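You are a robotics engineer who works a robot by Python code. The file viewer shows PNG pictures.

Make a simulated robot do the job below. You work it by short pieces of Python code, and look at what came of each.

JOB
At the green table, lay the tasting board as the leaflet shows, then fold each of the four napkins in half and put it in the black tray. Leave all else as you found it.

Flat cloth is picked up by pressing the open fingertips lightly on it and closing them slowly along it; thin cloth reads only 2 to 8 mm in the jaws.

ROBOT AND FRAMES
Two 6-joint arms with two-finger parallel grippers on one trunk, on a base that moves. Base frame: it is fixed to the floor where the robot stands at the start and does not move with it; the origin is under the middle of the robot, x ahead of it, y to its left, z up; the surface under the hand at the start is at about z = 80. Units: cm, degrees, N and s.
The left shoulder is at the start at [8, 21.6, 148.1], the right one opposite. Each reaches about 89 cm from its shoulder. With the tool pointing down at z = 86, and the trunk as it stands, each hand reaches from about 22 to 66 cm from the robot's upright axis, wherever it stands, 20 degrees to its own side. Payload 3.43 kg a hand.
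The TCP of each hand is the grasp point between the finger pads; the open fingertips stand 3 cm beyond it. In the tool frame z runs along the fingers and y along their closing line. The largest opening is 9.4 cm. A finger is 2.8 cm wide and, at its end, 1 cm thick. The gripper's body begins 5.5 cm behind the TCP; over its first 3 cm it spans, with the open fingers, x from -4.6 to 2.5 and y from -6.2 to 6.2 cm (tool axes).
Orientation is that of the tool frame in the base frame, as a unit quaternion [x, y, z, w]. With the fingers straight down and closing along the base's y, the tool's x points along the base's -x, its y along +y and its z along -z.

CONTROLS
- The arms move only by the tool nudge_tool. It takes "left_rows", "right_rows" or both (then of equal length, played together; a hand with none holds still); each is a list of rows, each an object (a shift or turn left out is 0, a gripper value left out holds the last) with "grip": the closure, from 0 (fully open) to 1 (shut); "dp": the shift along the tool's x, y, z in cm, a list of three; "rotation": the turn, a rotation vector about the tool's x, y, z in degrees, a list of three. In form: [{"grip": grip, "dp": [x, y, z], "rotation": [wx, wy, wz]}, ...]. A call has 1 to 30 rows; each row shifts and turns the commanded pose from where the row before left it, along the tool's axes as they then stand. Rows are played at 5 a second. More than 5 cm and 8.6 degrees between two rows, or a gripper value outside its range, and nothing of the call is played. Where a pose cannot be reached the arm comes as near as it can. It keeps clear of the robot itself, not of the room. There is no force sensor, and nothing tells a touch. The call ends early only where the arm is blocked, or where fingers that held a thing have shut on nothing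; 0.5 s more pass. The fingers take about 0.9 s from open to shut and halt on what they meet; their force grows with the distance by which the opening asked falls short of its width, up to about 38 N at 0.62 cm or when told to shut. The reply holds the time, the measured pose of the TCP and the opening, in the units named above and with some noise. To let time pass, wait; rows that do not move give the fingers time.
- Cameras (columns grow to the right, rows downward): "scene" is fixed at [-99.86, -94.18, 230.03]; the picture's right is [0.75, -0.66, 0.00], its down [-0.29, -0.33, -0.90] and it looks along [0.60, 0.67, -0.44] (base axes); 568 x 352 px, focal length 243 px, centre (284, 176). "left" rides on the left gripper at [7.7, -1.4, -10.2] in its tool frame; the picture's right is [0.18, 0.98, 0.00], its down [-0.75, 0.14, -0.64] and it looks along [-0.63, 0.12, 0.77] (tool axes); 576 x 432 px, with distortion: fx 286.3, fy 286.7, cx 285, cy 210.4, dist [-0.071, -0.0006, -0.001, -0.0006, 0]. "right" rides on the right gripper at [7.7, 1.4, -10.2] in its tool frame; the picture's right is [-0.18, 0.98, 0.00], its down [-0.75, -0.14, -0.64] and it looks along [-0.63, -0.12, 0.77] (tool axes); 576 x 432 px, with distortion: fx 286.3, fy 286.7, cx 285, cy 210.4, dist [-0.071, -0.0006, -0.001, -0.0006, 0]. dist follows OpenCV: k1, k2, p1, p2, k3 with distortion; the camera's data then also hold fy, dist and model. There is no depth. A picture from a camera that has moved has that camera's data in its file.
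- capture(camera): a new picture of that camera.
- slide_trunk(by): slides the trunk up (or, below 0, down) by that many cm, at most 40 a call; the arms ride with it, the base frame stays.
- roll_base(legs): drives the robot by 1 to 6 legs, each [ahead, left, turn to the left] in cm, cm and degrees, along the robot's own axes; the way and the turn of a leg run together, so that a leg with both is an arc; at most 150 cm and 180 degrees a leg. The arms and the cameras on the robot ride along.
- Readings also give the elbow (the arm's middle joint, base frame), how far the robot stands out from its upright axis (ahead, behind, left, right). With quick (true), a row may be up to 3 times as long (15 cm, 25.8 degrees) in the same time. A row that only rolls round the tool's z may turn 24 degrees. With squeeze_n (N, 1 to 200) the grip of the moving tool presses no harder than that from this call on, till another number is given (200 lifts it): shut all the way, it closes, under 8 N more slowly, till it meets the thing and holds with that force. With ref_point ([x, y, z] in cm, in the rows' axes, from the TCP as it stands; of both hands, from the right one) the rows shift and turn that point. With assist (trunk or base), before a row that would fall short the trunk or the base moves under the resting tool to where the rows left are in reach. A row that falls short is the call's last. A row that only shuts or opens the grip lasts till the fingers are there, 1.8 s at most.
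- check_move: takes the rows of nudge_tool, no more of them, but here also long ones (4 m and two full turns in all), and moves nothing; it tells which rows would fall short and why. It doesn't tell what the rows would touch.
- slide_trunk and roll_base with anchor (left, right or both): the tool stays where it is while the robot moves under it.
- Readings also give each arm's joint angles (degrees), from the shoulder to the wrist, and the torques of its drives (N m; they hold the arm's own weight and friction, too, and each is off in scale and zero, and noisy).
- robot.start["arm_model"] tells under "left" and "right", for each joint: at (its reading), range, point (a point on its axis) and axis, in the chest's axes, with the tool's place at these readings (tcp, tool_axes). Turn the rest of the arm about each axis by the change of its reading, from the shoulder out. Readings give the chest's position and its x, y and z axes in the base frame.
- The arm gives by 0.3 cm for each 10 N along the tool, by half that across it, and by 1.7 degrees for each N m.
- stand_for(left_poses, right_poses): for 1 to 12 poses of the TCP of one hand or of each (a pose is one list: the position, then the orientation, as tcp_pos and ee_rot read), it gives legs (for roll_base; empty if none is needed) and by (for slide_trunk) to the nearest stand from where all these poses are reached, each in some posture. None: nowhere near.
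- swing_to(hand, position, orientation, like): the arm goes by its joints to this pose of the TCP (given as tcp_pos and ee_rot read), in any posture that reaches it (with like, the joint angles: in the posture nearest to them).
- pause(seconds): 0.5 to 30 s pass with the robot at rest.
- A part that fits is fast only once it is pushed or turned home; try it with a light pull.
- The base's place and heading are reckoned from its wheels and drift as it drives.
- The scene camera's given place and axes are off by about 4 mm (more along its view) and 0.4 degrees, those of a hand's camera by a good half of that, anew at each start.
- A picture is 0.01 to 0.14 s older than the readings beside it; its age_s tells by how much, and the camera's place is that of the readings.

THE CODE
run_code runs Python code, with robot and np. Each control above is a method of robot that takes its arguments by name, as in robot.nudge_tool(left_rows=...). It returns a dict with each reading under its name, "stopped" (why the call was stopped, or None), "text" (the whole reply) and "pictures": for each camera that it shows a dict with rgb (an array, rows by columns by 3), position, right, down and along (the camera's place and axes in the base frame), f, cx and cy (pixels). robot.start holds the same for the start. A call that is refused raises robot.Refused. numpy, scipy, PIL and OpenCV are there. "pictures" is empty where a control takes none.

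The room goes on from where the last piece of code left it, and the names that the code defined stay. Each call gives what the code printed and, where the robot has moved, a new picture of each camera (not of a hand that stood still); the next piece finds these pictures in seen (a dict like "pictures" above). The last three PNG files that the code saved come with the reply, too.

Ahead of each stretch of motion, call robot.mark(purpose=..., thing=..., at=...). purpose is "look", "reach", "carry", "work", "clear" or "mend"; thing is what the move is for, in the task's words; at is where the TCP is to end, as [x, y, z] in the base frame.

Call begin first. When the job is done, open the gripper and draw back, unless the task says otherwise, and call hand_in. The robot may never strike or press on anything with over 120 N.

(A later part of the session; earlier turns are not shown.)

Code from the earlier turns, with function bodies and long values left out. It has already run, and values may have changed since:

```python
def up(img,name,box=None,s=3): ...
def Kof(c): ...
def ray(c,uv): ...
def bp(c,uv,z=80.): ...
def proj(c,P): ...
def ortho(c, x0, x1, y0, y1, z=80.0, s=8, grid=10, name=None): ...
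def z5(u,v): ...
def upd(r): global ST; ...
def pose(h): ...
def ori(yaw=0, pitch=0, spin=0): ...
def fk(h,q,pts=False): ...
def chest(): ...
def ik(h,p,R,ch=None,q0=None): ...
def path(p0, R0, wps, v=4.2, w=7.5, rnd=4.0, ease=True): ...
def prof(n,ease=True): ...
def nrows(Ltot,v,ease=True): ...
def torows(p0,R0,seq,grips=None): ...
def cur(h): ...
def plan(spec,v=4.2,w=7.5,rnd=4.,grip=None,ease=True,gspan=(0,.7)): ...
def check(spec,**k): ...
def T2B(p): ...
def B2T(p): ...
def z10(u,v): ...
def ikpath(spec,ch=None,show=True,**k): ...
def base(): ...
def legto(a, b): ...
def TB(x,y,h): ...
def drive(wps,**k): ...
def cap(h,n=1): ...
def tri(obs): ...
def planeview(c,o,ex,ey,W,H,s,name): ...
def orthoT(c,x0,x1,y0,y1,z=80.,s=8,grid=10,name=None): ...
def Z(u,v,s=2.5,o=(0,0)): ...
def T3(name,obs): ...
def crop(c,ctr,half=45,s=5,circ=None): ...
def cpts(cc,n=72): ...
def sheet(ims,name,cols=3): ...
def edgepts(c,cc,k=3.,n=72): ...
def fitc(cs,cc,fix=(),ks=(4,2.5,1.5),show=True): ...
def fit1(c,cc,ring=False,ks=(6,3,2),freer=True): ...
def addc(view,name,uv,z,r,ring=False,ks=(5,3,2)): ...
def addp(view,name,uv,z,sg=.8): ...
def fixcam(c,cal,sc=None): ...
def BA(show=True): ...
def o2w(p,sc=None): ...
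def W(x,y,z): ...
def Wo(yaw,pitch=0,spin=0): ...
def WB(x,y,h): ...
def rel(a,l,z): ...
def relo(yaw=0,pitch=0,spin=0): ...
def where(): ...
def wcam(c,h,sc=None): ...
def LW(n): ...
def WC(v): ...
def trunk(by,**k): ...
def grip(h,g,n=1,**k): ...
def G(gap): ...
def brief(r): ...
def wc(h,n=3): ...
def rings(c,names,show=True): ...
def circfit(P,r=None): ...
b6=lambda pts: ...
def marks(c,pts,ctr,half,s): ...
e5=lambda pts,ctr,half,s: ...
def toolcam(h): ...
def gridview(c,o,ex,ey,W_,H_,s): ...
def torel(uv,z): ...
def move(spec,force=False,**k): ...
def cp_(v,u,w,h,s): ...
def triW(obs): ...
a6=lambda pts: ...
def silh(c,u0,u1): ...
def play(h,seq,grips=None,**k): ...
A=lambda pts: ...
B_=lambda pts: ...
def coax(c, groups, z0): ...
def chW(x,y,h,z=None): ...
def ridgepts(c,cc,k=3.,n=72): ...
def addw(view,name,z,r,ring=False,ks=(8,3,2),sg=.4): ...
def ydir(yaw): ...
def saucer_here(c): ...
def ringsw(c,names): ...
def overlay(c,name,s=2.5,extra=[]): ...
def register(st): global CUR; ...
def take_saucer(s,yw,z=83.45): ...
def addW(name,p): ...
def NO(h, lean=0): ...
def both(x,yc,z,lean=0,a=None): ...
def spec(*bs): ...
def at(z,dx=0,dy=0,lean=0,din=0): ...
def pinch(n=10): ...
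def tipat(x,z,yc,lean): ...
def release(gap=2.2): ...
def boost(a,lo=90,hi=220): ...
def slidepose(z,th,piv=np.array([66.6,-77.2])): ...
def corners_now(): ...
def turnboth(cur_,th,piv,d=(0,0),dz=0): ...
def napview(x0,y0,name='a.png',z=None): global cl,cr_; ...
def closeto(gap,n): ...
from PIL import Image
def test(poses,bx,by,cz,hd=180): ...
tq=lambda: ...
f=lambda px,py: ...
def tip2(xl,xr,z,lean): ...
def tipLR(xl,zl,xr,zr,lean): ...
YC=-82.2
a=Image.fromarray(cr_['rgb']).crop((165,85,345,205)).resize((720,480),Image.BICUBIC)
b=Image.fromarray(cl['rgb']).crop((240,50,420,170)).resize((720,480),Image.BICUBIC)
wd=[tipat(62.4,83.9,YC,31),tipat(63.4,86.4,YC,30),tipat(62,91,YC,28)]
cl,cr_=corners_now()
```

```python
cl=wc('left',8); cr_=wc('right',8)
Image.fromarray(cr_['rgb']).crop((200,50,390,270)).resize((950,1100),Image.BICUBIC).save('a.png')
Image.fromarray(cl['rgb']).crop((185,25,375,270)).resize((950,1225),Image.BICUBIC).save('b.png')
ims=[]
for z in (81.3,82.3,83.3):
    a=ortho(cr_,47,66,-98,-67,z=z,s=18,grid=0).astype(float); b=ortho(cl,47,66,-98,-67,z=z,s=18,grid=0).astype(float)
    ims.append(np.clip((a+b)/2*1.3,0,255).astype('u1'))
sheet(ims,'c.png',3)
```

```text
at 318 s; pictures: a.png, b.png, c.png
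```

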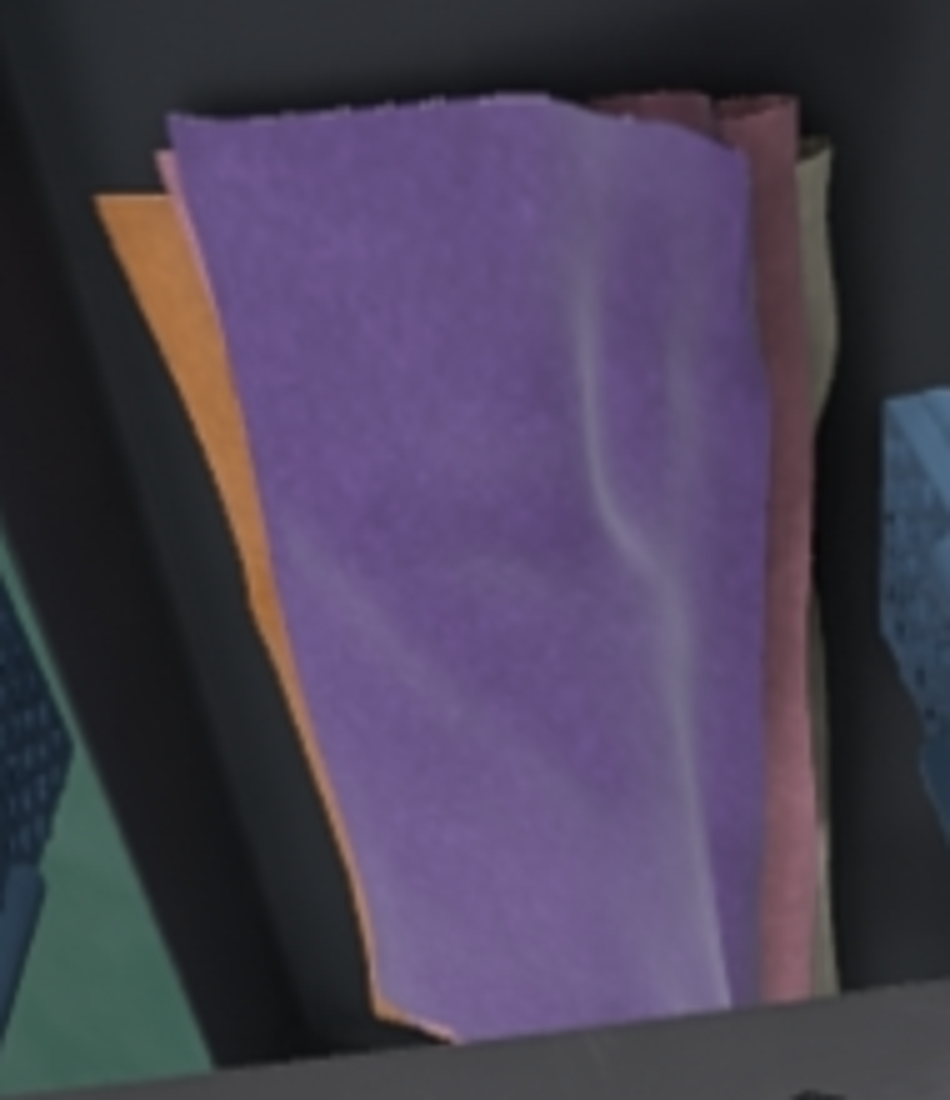

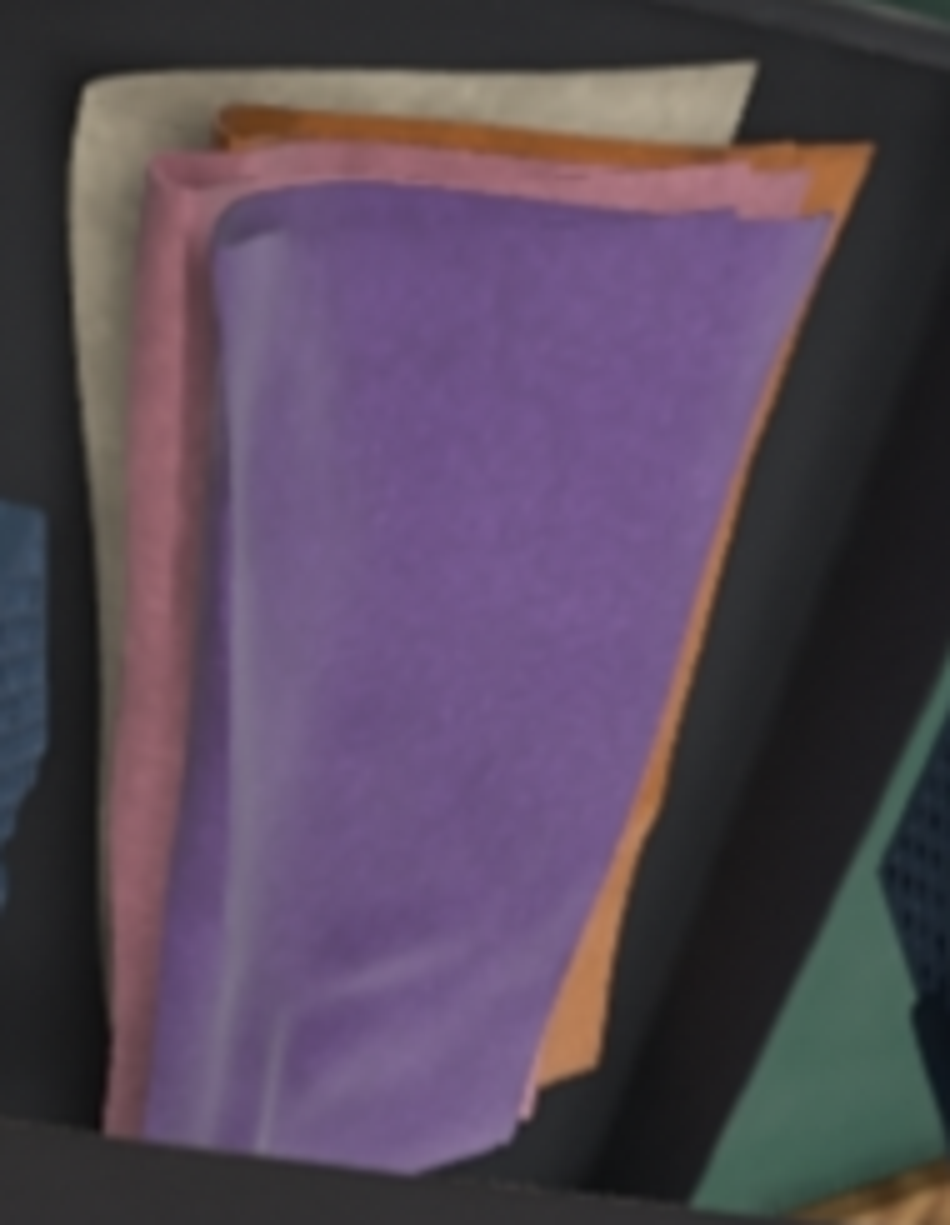

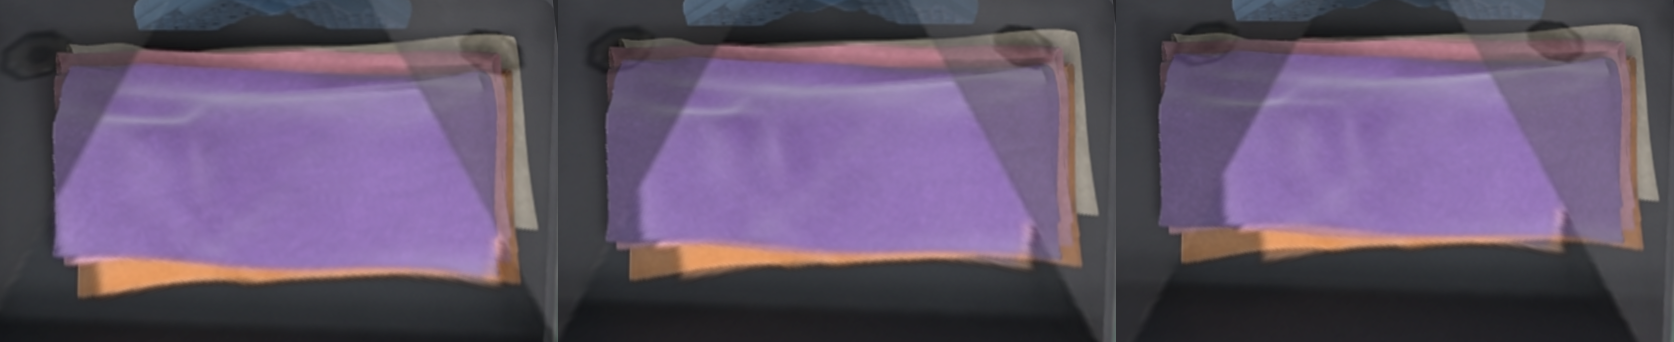

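```python
p=pose('right')[0]
robot.mark(purpose='clear',thing='napkins in the black tray',at=[float(p[0]),float(p[1]),float(p[2])+20])
trunk(20)
print(where())
c=cap('scene',8); cl=wc('left',6); cr_=wc('right',6)
Image.fromarray(c['rgb']).crop((325,195,515,320)).resize((1330,875),Image.BICUBIC).save('a.png')
s0=robot.start['pictures']['scene']['rgb']
Image.fromarray(s0).crop((325,195,515,320)).resize((1330,875),Image.BICUBIC).save('b.png')
sheet([cr_['rgb'],cl['rgb']],'c.png',2)
```

```text
trunk None [157.18, -103.13, 140.44]
base W [127.38 -78.88] 178.4 L [ 63.49 -92.09 113.64] R [ 63.46 -72.27 113.64]
None
at 321 s; pictures: scene, right, left, a.png, b.png, c.png
```

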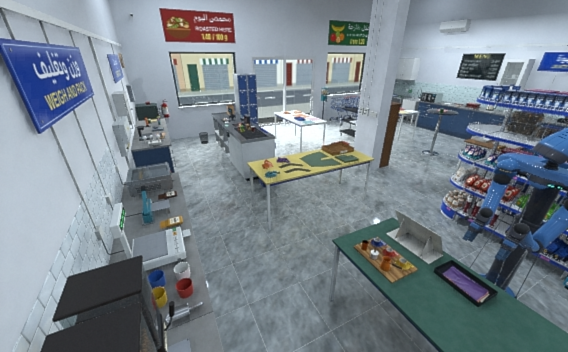

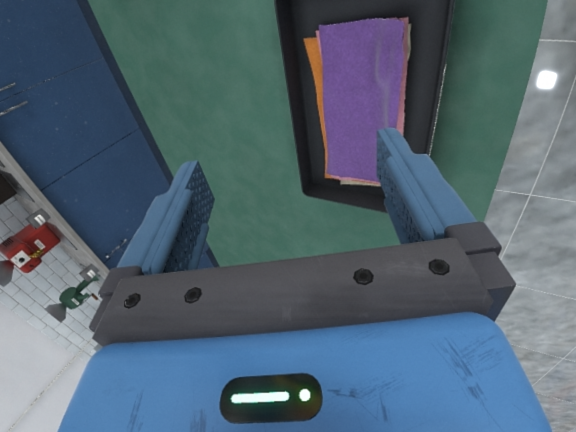

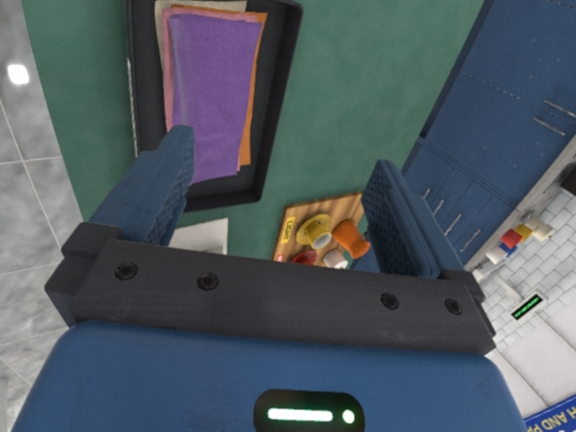

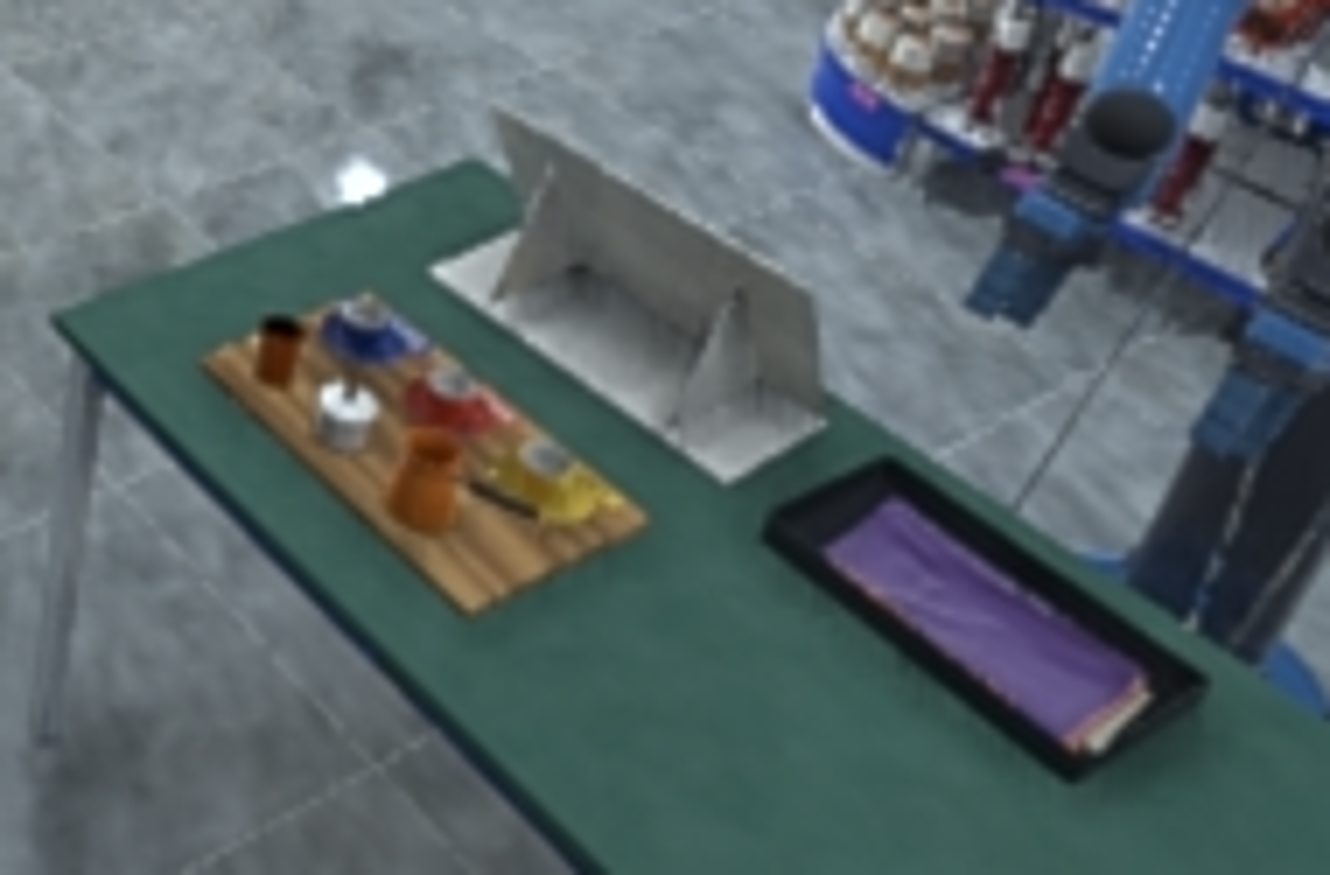

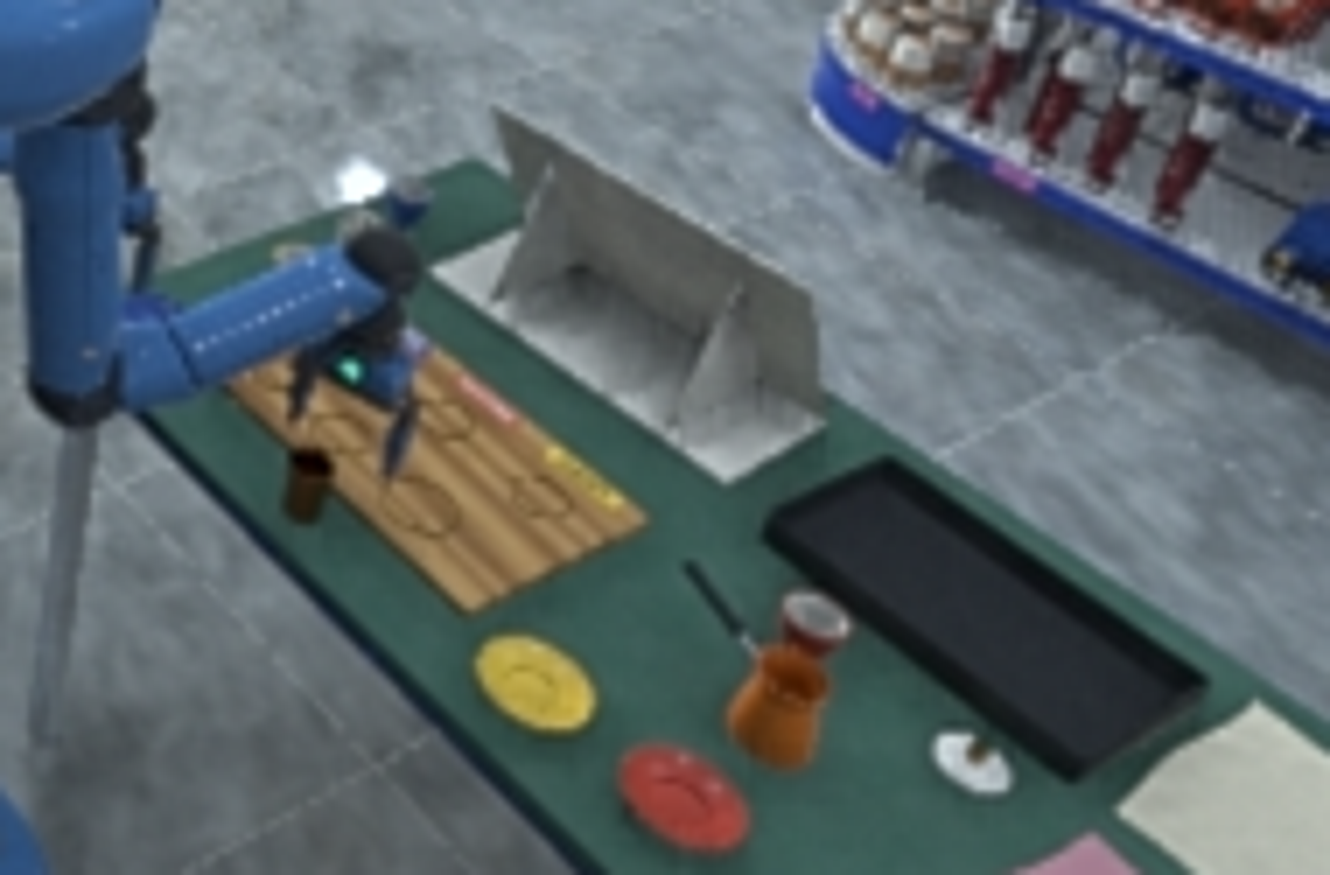

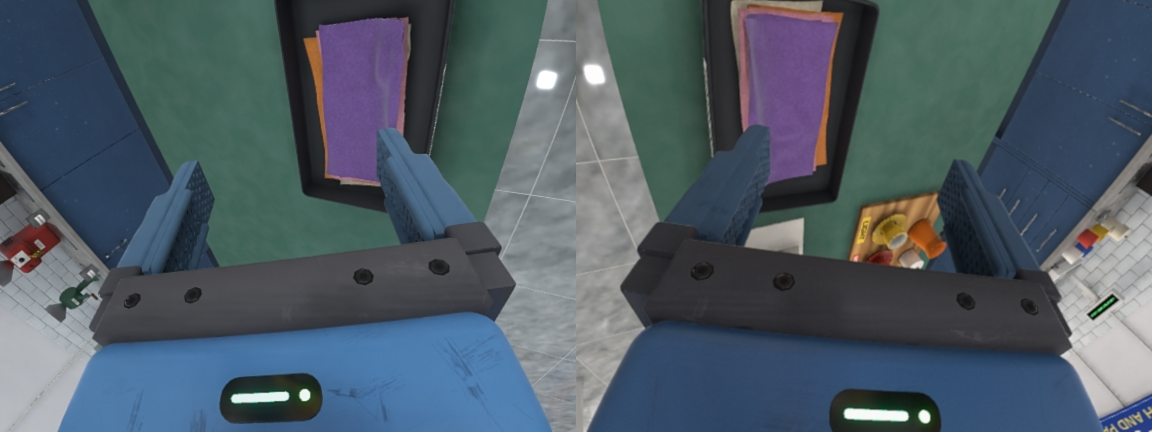

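Request:
hand_in()

```text
Handed in.
```

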